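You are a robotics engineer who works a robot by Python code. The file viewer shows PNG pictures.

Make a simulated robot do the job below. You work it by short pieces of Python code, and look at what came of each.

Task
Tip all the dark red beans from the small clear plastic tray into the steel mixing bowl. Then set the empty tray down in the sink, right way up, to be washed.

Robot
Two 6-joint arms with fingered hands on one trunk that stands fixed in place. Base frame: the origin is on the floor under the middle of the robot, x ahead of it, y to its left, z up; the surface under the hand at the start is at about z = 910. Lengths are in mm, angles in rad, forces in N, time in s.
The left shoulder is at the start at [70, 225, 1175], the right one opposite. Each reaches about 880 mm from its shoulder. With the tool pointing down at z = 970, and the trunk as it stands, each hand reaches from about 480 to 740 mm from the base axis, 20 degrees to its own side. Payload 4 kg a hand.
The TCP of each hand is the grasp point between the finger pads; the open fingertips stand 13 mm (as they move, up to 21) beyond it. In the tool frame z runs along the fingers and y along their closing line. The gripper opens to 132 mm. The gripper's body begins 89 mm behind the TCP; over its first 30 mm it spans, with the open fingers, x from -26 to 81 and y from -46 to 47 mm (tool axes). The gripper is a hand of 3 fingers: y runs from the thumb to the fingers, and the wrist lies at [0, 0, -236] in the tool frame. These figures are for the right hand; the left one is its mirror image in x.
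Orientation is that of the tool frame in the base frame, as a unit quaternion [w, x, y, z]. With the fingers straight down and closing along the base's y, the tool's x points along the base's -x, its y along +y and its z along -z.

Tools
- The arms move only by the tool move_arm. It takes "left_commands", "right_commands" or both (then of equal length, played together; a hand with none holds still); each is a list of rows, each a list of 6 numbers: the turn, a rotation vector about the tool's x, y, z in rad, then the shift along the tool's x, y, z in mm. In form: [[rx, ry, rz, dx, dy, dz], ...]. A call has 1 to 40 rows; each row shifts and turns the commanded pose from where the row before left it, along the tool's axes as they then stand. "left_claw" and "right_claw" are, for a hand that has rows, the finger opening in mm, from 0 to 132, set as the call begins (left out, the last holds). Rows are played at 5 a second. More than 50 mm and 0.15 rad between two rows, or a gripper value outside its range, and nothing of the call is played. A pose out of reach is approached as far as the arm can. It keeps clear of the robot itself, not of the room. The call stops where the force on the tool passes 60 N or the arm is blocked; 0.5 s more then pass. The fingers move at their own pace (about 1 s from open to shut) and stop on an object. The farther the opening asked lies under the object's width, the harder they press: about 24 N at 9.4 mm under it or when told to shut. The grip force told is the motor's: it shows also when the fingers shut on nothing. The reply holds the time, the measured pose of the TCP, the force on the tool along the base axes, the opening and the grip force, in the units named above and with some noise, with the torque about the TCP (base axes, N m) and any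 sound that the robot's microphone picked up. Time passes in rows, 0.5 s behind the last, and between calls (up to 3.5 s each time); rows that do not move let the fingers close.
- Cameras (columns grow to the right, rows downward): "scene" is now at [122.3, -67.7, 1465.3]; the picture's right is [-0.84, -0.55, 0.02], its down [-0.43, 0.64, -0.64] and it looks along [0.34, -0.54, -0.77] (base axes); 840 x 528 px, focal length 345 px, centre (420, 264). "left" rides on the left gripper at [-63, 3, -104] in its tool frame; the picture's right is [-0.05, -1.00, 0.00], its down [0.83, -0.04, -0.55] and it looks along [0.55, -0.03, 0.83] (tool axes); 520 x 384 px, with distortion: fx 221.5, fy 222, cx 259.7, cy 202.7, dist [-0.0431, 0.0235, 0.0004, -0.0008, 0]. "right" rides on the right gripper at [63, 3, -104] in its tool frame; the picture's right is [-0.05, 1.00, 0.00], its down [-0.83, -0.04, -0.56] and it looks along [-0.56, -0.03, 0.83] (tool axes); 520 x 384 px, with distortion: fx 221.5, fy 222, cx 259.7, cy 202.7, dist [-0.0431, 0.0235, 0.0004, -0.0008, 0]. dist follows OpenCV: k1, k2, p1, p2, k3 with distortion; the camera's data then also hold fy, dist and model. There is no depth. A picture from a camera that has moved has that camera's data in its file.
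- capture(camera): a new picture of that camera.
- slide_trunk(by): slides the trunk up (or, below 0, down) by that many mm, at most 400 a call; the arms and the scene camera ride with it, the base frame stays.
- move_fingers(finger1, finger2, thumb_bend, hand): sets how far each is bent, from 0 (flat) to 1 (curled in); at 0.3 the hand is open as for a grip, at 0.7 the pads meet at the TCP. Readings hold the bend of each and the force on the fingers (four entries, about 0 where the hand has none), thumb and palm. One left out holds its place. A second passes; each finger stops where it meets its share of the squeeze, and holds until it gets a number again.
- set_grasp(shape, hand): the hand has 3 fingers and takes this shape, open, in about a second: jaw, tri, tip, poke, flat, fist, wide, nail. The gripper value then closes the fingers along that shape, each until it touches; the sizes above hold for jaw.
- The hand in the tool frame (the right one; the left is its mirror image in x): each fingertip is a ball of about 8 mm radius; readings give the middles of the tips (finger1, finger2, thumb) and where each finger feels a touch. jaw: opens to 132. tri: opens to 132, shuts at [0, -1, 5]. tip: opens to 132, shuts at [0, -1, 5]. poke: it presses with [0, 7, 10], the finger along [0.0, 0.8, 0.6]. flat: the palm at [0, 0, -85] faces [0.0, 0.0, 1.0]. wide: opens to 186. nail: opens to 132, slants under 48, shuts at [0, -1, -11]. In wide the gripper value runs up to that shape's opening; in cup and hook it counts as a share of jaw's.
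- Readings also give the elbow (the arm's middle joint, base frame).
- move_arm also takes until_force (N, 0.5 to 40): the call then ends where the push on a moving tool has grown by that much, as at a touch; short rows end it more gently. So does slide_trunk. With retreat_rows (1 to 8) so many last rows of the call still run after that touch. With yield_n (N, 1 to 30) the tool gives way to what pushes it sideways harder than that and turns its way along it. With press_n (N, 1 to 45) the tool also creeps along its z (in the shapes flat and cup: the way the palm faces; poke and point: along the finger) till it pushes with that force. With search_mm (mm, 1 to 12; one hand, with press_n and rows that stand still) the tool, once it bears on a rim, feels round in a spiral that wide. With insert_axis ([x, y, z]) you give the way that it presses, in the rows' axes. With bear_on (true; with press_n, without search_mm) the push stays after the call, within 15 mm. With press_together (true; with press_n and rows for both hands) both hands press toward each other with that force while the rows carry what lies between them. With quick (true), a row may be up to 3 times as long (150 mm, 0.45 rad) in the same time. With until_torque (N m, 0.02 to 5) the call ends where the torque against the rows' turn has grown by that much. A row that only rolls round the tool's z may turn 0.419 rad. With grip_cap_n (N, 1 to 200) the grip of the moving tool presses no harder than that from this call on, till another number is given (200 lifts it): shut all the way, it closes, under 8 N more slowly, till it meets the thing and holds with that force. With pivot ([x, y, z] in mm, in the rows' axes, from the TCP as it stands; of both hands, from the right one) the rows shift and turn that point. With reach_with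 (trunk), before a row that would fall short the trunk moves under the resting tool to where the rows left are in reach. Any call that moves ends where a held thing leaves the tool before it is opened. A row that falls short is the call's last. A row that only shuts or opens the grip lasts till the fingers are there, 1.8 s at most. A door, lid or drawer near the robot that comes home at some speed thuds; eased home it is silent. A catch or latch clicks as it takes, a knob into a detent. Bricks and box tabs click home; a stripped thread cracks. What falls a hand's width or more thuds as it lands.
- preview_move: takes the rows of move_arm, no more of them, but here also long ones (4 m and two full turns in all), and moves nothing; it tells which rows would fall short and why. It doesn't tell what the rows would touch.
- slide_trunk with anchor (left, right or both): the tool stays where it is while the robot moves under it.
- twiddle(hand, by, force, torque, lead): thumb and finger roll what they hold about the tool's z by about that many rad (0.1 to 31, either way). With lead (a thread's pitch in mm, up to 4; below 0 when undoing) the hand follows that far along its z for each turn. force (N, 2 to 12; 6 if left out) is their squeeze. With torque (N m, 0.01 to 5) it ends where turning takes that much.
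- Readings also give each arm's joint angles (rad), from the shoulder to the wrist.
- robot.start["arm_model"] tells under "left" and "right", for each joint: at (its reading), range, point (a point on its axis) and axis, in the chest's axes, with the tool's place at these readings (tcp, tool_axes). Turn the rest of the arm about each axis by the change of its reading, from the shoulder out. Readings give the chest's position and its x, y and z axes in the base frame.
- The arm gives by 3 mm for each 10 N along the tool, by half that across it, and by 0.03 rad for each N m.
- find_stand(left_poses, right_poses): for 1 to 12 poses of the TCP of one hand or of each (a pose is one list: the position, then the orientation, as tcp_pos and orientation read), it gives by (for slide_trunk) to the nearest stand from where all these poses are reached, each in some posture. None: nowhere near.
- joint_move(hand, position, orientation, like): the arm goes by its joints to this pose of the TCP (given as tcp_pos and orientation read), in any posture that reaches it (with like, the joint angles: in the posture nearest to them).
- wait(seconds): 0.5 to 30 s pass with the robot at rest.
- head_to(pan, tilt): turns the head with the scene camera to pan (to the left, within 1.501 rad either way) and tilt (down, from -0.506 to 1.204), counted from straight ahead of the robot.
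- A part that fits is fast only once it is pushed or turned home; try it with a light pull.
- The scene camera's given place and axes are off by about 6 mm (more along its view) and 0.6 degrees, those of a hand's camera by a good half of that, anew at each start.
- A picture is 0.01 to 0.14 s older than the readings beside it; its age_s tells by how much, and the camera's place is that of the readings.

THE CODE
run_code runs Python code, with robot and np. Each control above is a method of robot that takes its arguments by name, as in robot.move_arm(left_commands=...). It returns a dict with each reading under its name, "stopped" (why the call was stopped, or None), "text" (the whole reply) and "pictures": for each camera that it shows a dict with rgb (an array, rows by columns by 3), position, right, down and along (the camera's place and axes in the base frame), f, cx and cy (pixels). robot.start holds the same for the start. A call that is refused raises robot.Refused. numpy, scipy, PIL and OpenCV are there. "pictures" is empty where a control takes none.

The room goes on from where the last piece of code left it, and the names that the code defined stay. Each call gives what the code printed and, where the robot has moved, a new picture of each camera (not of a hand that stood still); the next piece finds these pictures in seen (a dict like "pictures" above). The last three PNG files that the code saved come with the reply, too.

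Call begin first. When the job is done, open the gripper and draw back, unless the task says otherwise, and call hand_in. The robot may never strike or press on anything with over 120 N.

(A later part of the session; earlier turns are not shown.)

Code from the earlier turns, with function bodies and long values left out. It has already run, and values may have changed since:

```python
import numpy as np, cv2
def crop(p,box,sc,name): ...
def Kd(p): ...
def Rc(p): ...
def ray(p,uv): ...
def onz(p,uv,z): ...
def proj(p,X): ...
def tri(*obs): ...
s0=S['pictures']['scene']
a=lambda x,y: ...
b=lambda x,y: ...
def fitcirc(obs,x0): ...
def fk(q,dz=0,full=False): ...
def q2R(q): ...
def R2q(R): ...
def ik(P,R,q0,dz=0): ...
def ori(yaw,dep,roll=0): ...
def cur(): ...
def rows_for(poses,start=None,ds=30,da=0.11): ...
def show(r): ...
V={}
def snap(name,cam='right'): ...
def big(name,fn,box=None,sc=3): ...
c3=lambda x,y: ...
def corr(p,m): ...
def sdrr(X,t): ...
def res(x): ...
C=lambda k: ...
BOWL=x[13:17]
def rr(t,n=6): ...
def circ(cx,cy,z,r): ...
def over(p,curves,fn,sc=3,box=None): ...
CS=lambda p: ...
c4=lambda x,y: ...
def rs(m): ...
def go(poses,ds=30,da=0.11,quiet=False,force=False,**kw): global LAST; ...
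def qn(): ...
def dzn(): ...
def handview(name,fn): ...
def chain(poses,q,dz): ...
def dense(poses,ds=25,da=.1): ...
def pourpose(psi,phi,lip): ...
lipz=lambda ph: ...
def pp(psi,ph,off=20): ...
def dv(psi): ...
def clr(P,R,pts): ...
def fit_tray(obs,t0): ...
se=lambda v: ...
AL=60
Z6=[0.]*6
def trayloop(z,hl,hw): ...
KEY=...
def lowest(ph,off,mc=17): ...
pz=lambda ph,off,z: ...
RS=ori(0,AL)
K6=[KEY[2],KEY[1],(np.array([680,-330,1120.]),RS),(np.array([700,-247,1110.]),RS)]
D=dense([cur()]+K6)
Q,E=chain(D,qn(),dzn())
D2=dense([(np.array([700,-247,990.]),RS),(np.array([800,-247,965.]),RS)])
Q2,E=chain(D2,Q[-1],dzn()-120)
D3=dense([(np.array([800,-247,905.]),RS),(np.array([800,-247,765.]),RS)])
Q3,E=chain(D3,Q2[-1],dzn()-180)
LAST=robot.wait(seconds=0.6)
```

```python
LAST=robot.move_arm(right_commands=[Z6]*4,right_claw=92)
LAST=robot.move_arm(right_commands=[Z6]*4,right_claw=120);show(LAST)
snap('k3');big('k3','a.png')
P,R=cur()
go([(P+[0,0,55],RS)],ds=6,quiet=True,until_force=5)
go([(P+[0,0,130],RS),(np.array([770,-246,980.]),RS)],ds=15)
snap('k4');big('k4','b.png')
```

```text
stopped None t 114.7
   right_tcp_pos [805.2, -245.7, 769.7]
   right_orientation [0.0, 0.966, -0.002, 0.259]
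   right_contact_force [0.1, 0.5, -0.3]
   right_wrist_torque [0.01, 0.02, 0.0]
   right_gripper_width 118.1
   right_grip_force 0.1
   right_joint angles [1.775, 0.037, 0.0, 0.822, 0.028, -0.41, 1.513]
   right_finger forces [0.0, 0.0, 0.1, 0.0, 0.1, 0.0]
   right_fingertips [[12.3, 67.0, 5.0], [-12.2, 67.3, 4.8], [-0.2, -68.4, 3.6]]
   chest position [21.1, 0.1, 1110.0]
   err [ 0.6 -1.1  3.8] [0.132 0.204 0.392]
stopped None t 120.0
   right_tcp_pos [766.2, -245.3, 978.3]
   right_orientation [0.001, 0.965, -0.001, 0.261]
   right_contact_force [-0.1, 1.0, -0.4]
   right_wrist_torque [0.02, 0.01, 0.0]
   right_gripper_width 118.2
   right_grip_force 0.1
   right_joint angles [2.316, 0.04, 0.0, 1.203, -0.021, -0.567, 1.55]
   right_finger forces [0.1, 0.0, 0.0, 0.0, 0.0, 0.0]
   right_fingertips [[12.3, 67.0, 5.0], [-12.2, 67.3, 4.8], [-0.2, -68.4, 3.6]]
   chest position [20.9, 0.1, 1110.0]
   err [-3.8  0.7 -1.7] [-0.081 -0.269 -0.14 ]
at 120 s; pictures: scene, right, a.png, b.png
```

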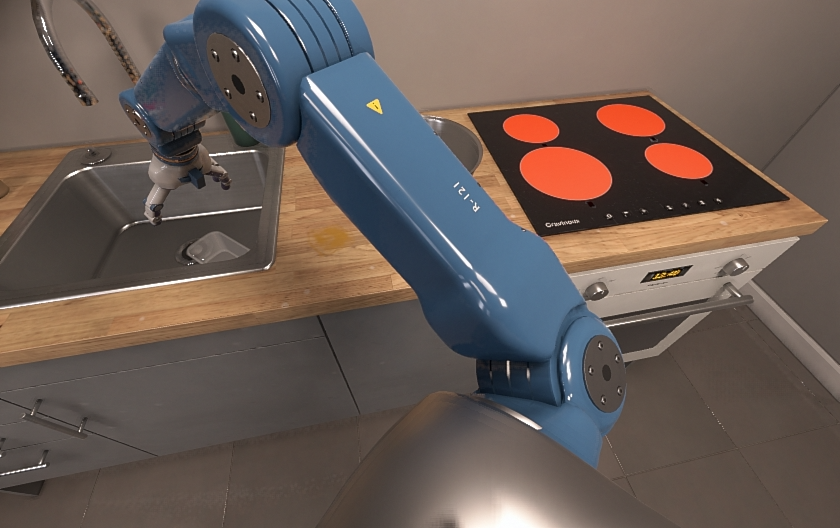

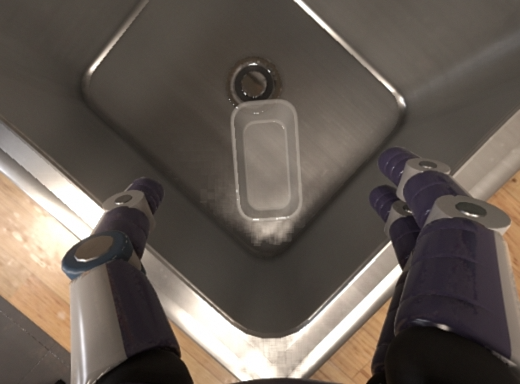

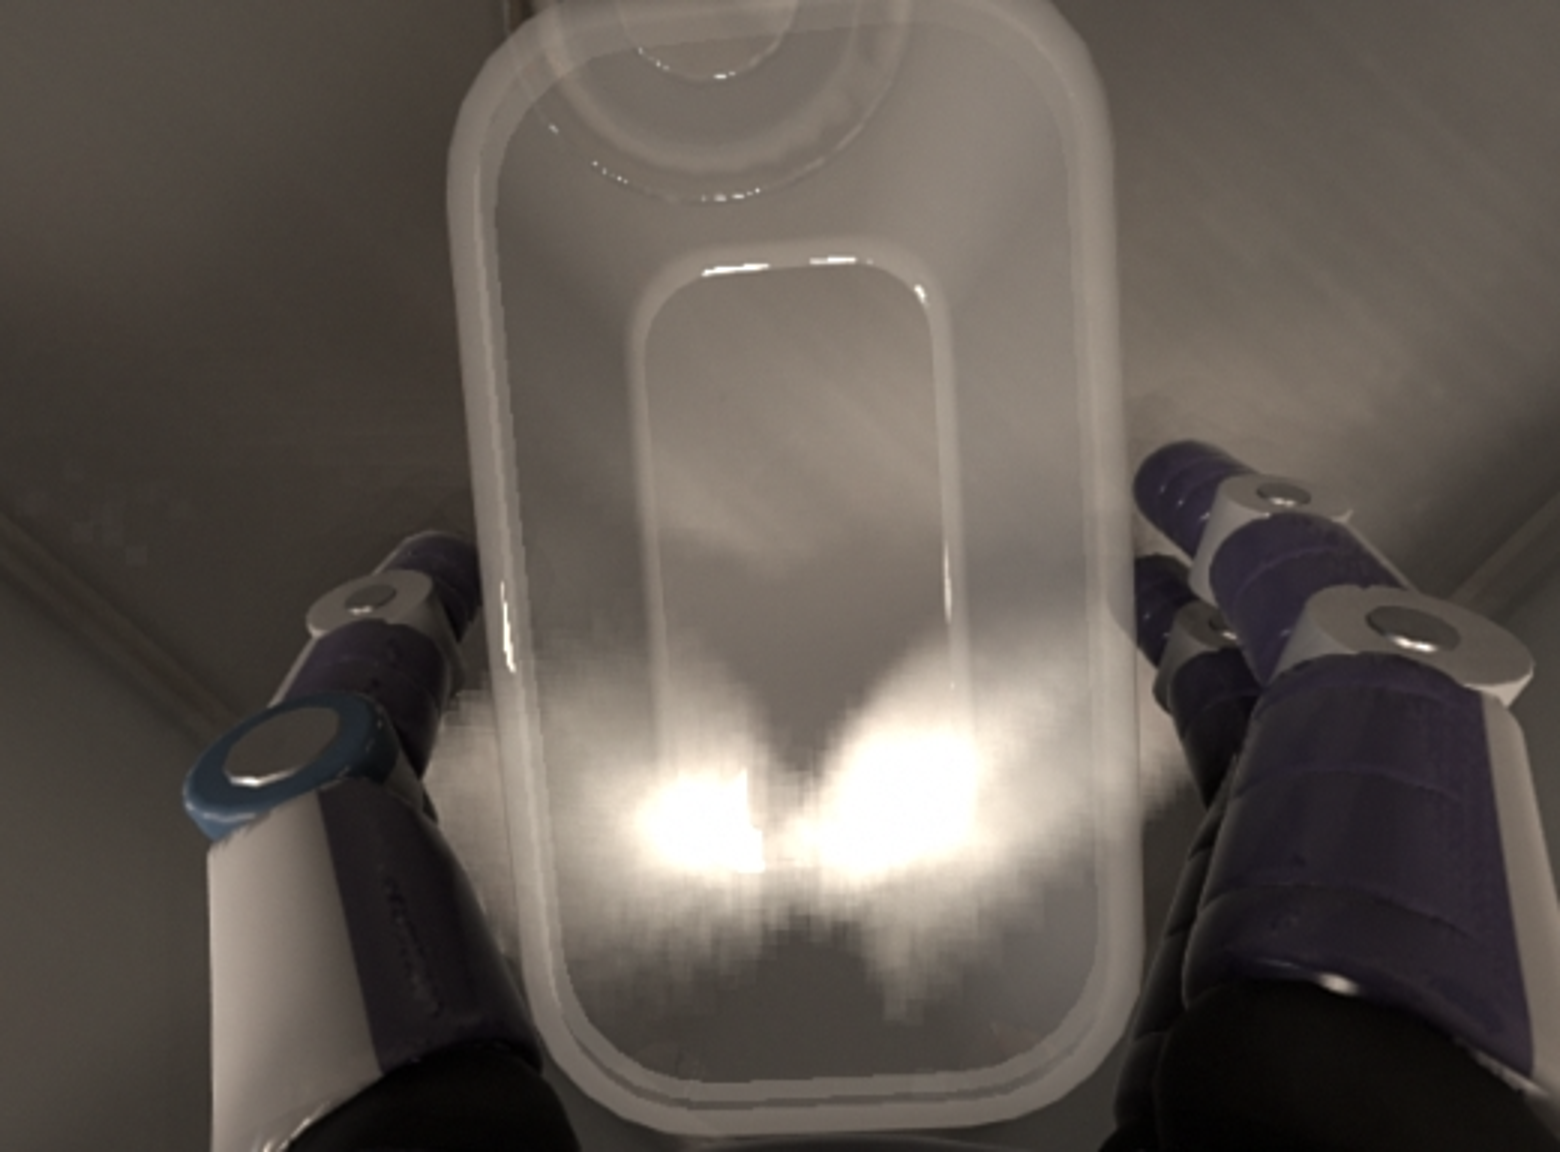

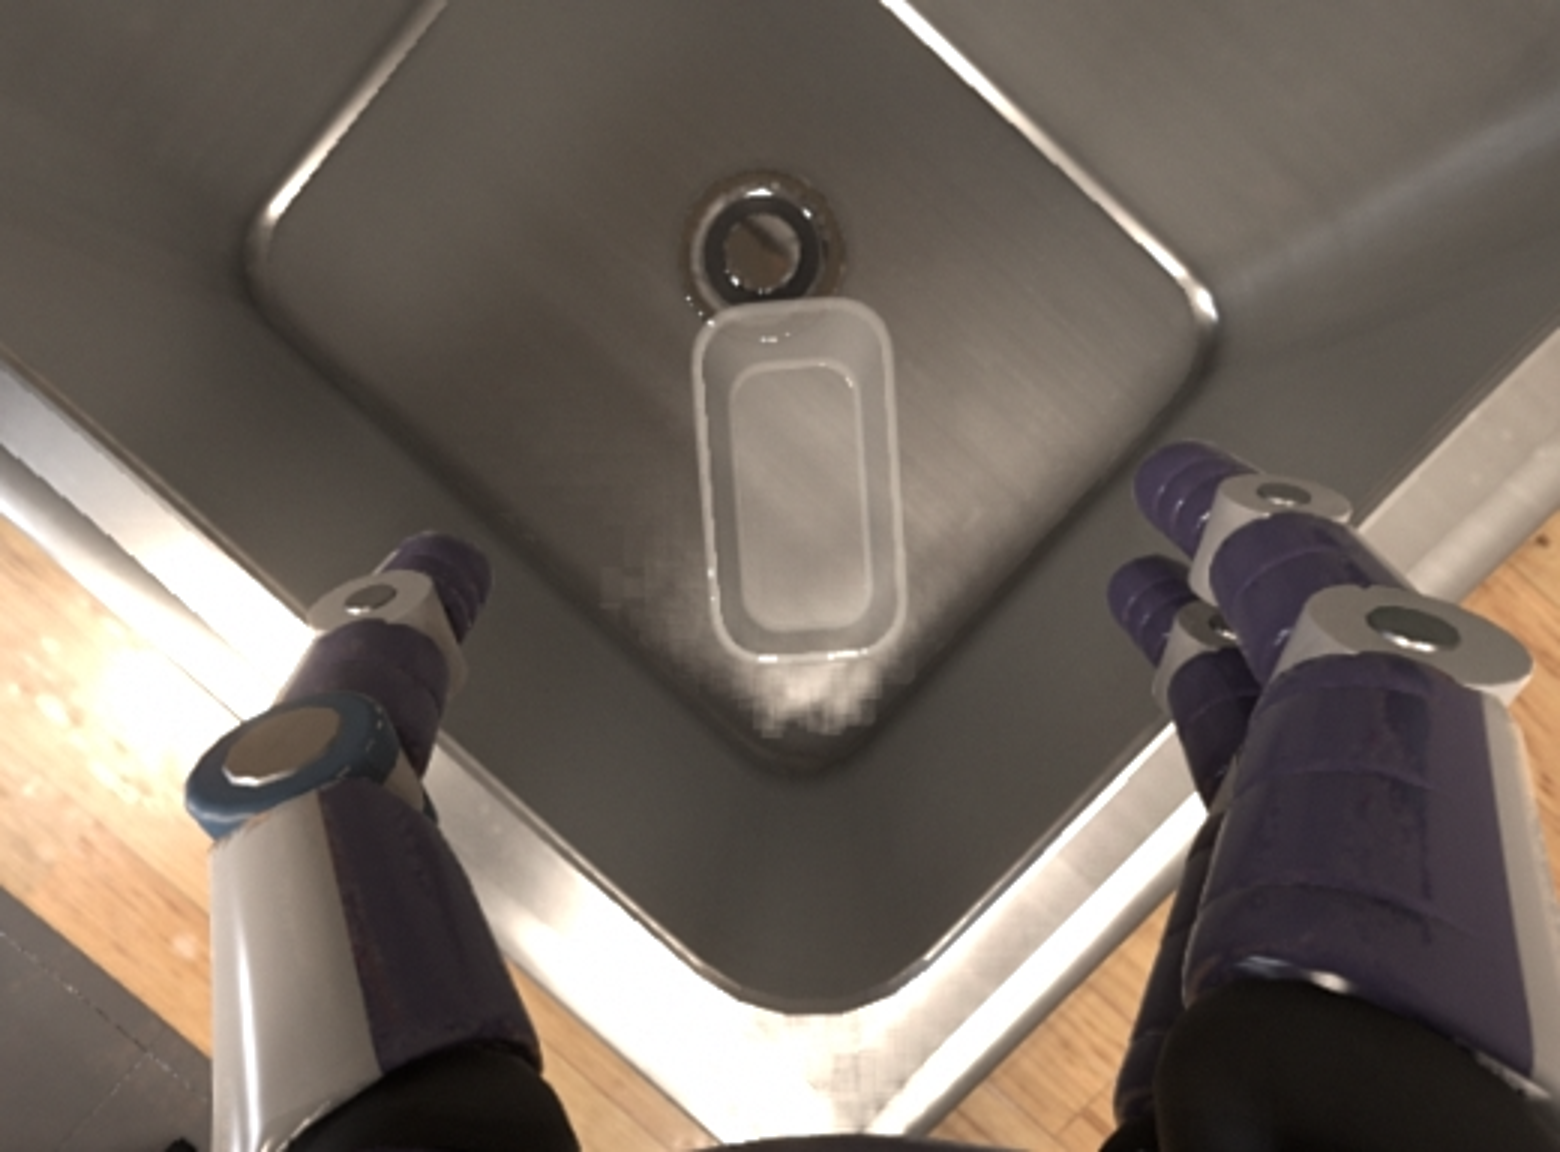

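```python
go([((720,-260,1010),RS)],quiet=True,right_claw=132)
LAST=robot.slide_trunk(by=140)
K7=[(np.array([620,-400,1190.]),ori(-25,72)),(np.array([520,-590,1220.]),ori(-40,75))]
Q,E=chain(dense([cur()]+K7),qn(),dzn());print(Q.max(0),E.max())
go(K7)
snap('f0');big('f0','a.png')
go([(np.array([510,-480,1230.]),ori(-40,85))],quiet=True)
snap('f1');big('f1','b.png')
snap('f2','scene');over(CS(V['f2']),[circ(*BOWL)],'c.png',3,(0,60,540,400))
```

```text
err [ 0.6  2.1 -2. ] [-0.081 -0.269 -0.14 ]
[ 2.962  0.882  0.     1.51  -0.071 -0.52   2.139] 1.1098745930865135e-10
stopped None t 126.4
   right_tcp_pos [519.8, -590.7, 1221.7]
   right_orientation [0.042, 0.933, -0.336, 0.121]
   right_contact_force [-0.5, -0.1, -1.2]
   right_wrist_torque [-0.02, -0.01, -0.02]
   right_gripper_width 131.5
   right_grip_force 0.0
   right_joint angles [2.96, 0.883, 0.0, 1.337, -0.988, -1.295, 2.103]
   right_finger forces [0.1, 0.0, 0.0, 0.1, 0.0, 0.1]
   right_fingertips [[11.9, 73.4, 4.4], [-12.4, 73.2, 4.9], [0.8, -75.4, 4.2]]
   chest position [23.4, 0.3, 1251.0]
   err [-0.2 -0.7  1.7] [0.31  0.109 0.411]
   err [ 1.3  0.1 -3.8] [-0.594  0.094  0.168]
at 128 s; pictures: scene, right, left, a.png, b.png, c.png
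```

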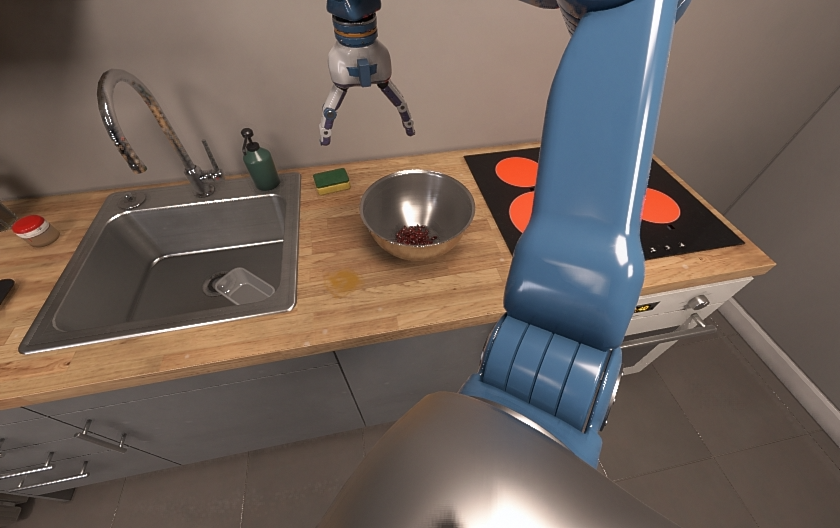

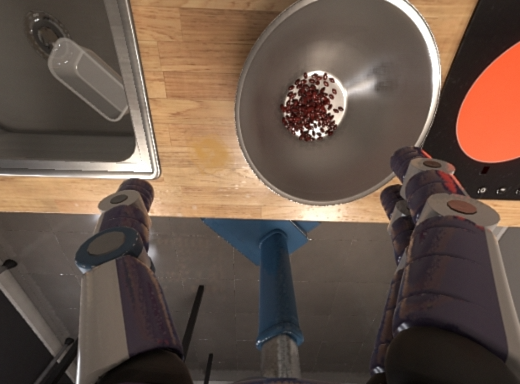

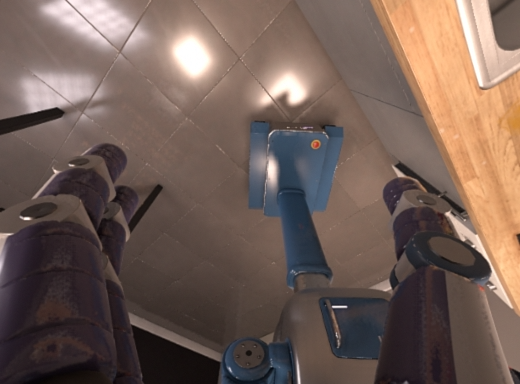

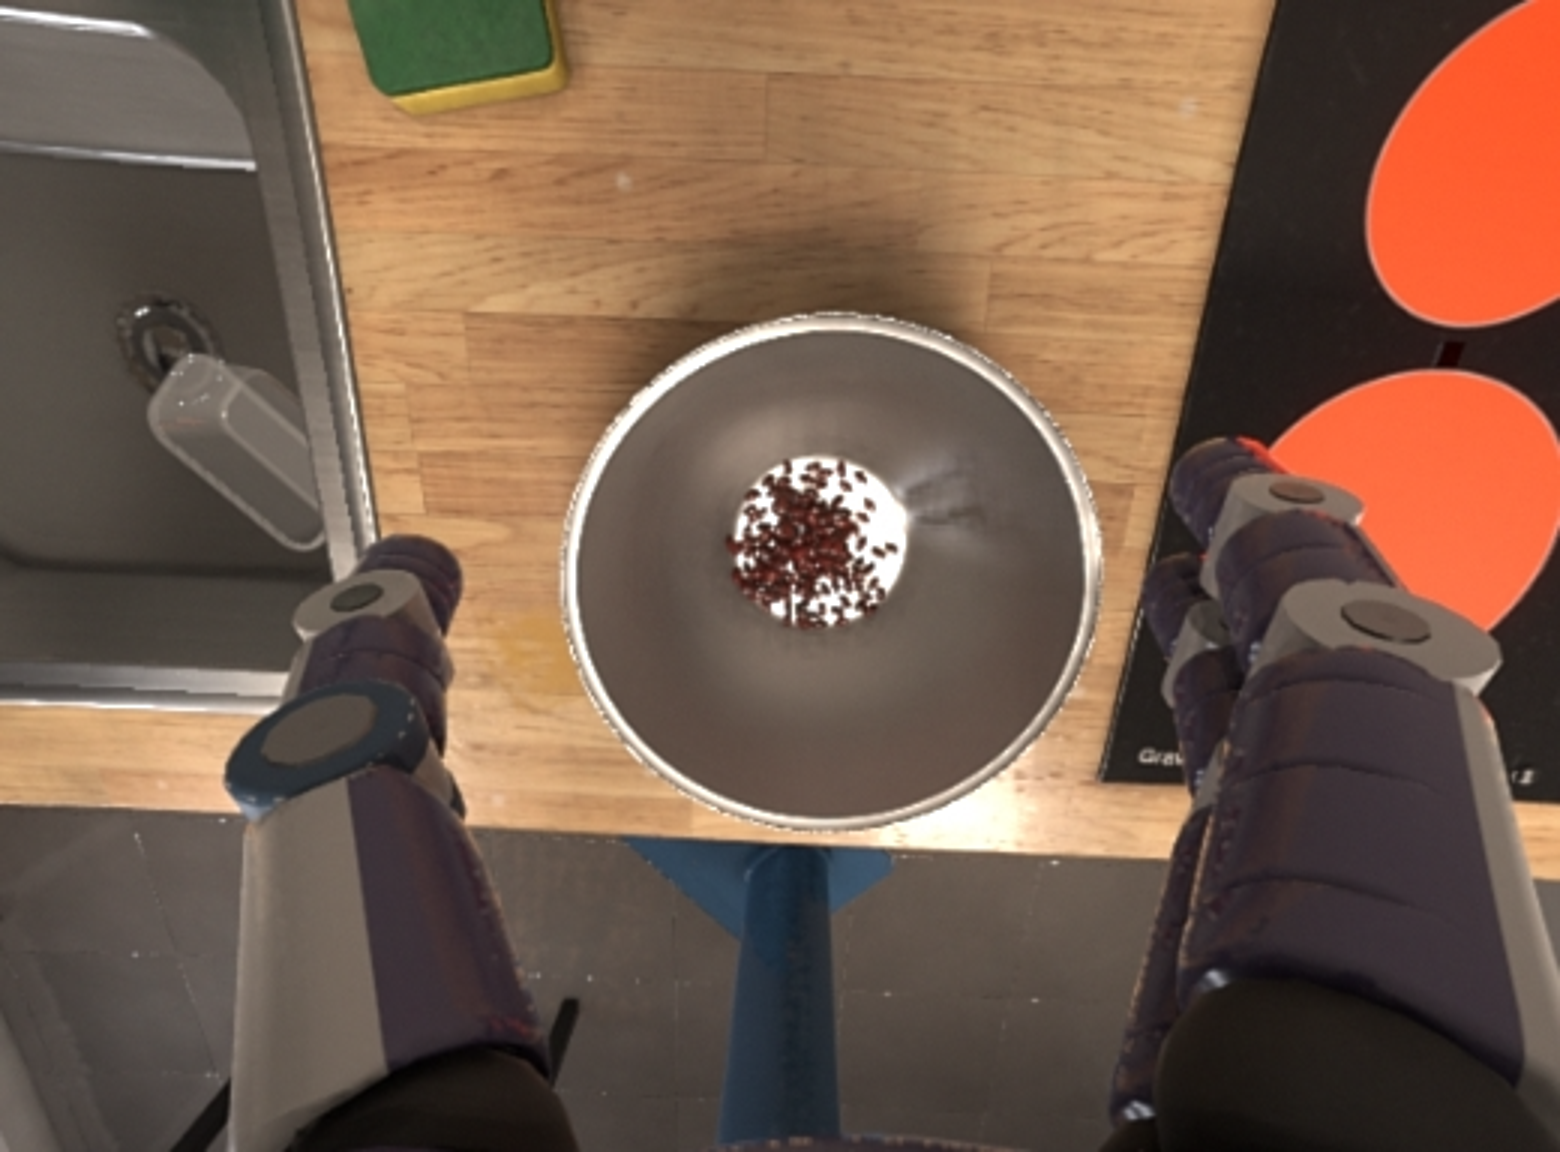

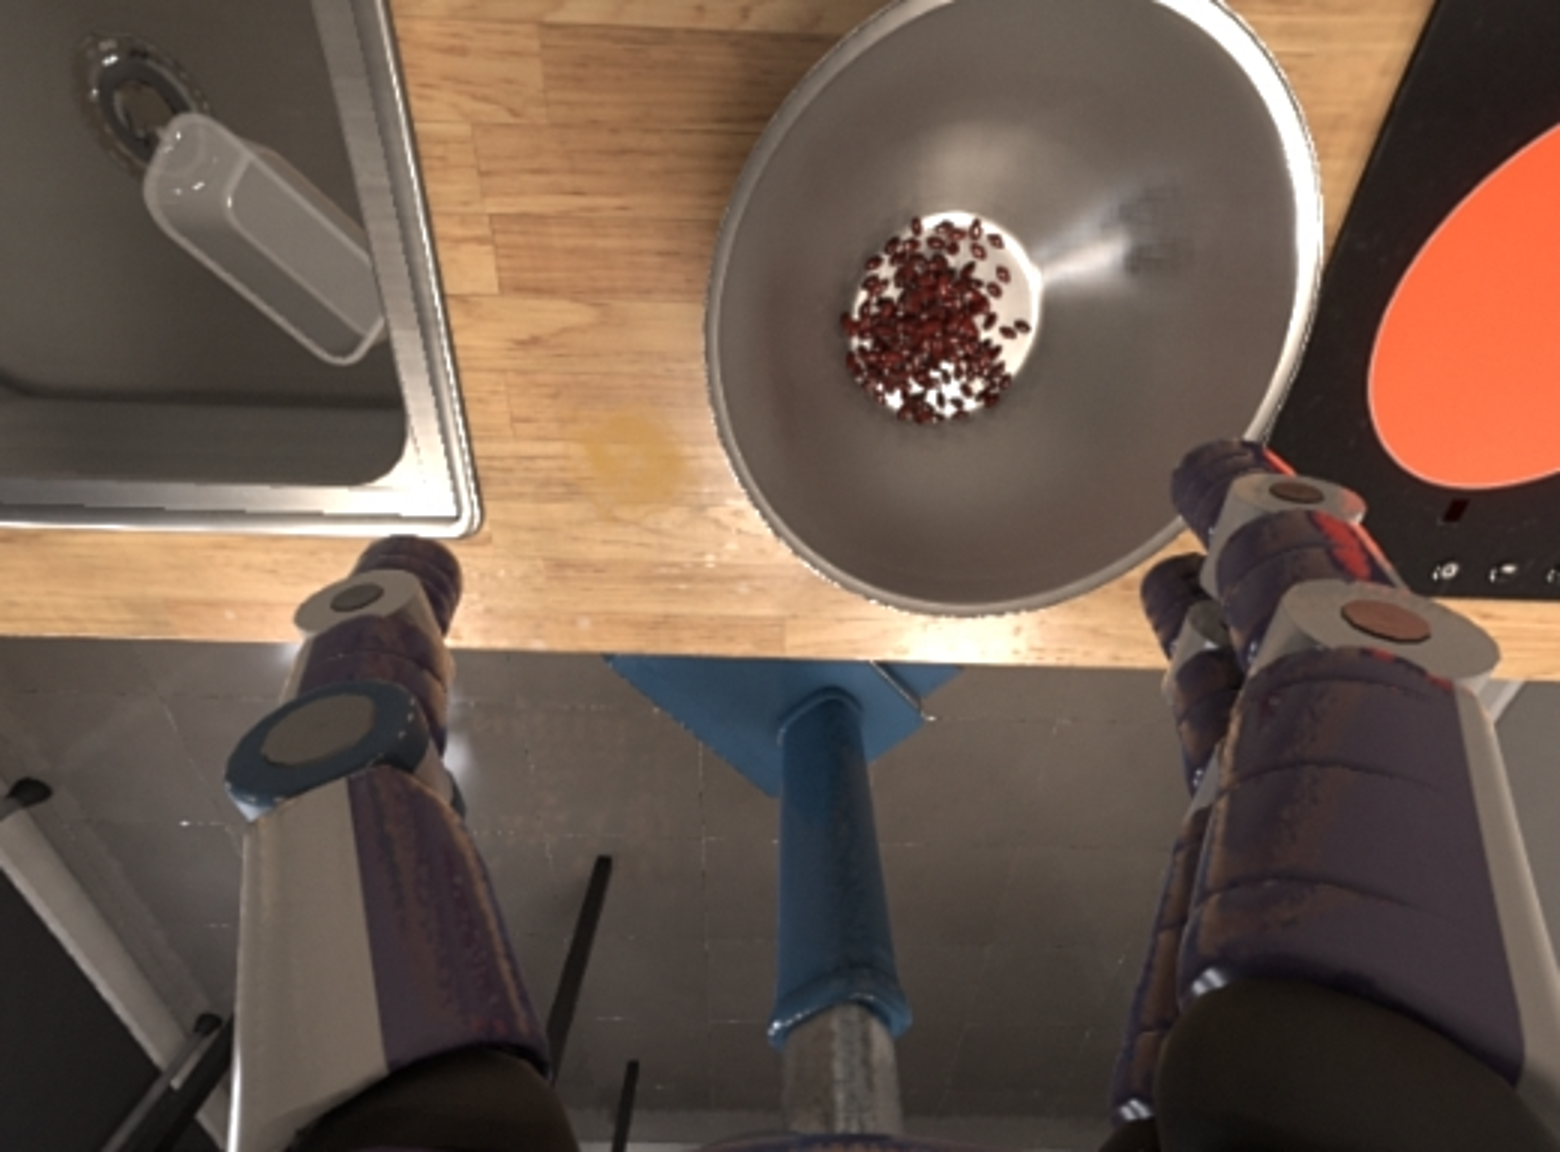

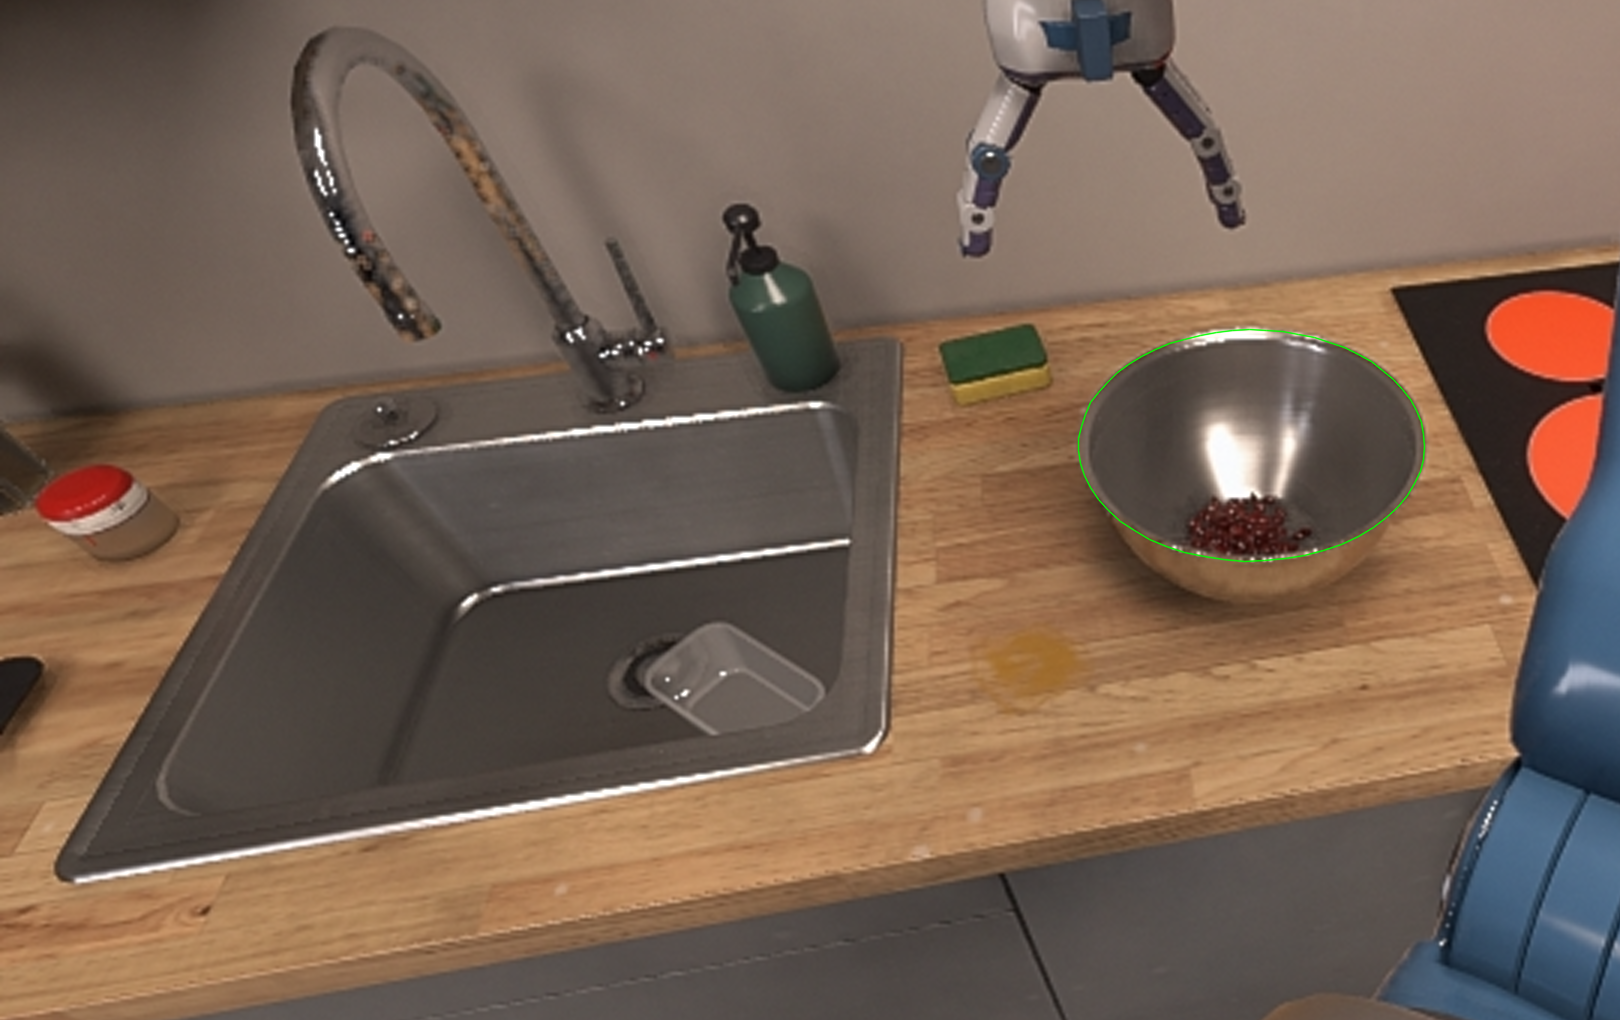

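Request:
hand_in()

```text
Handed in.
```

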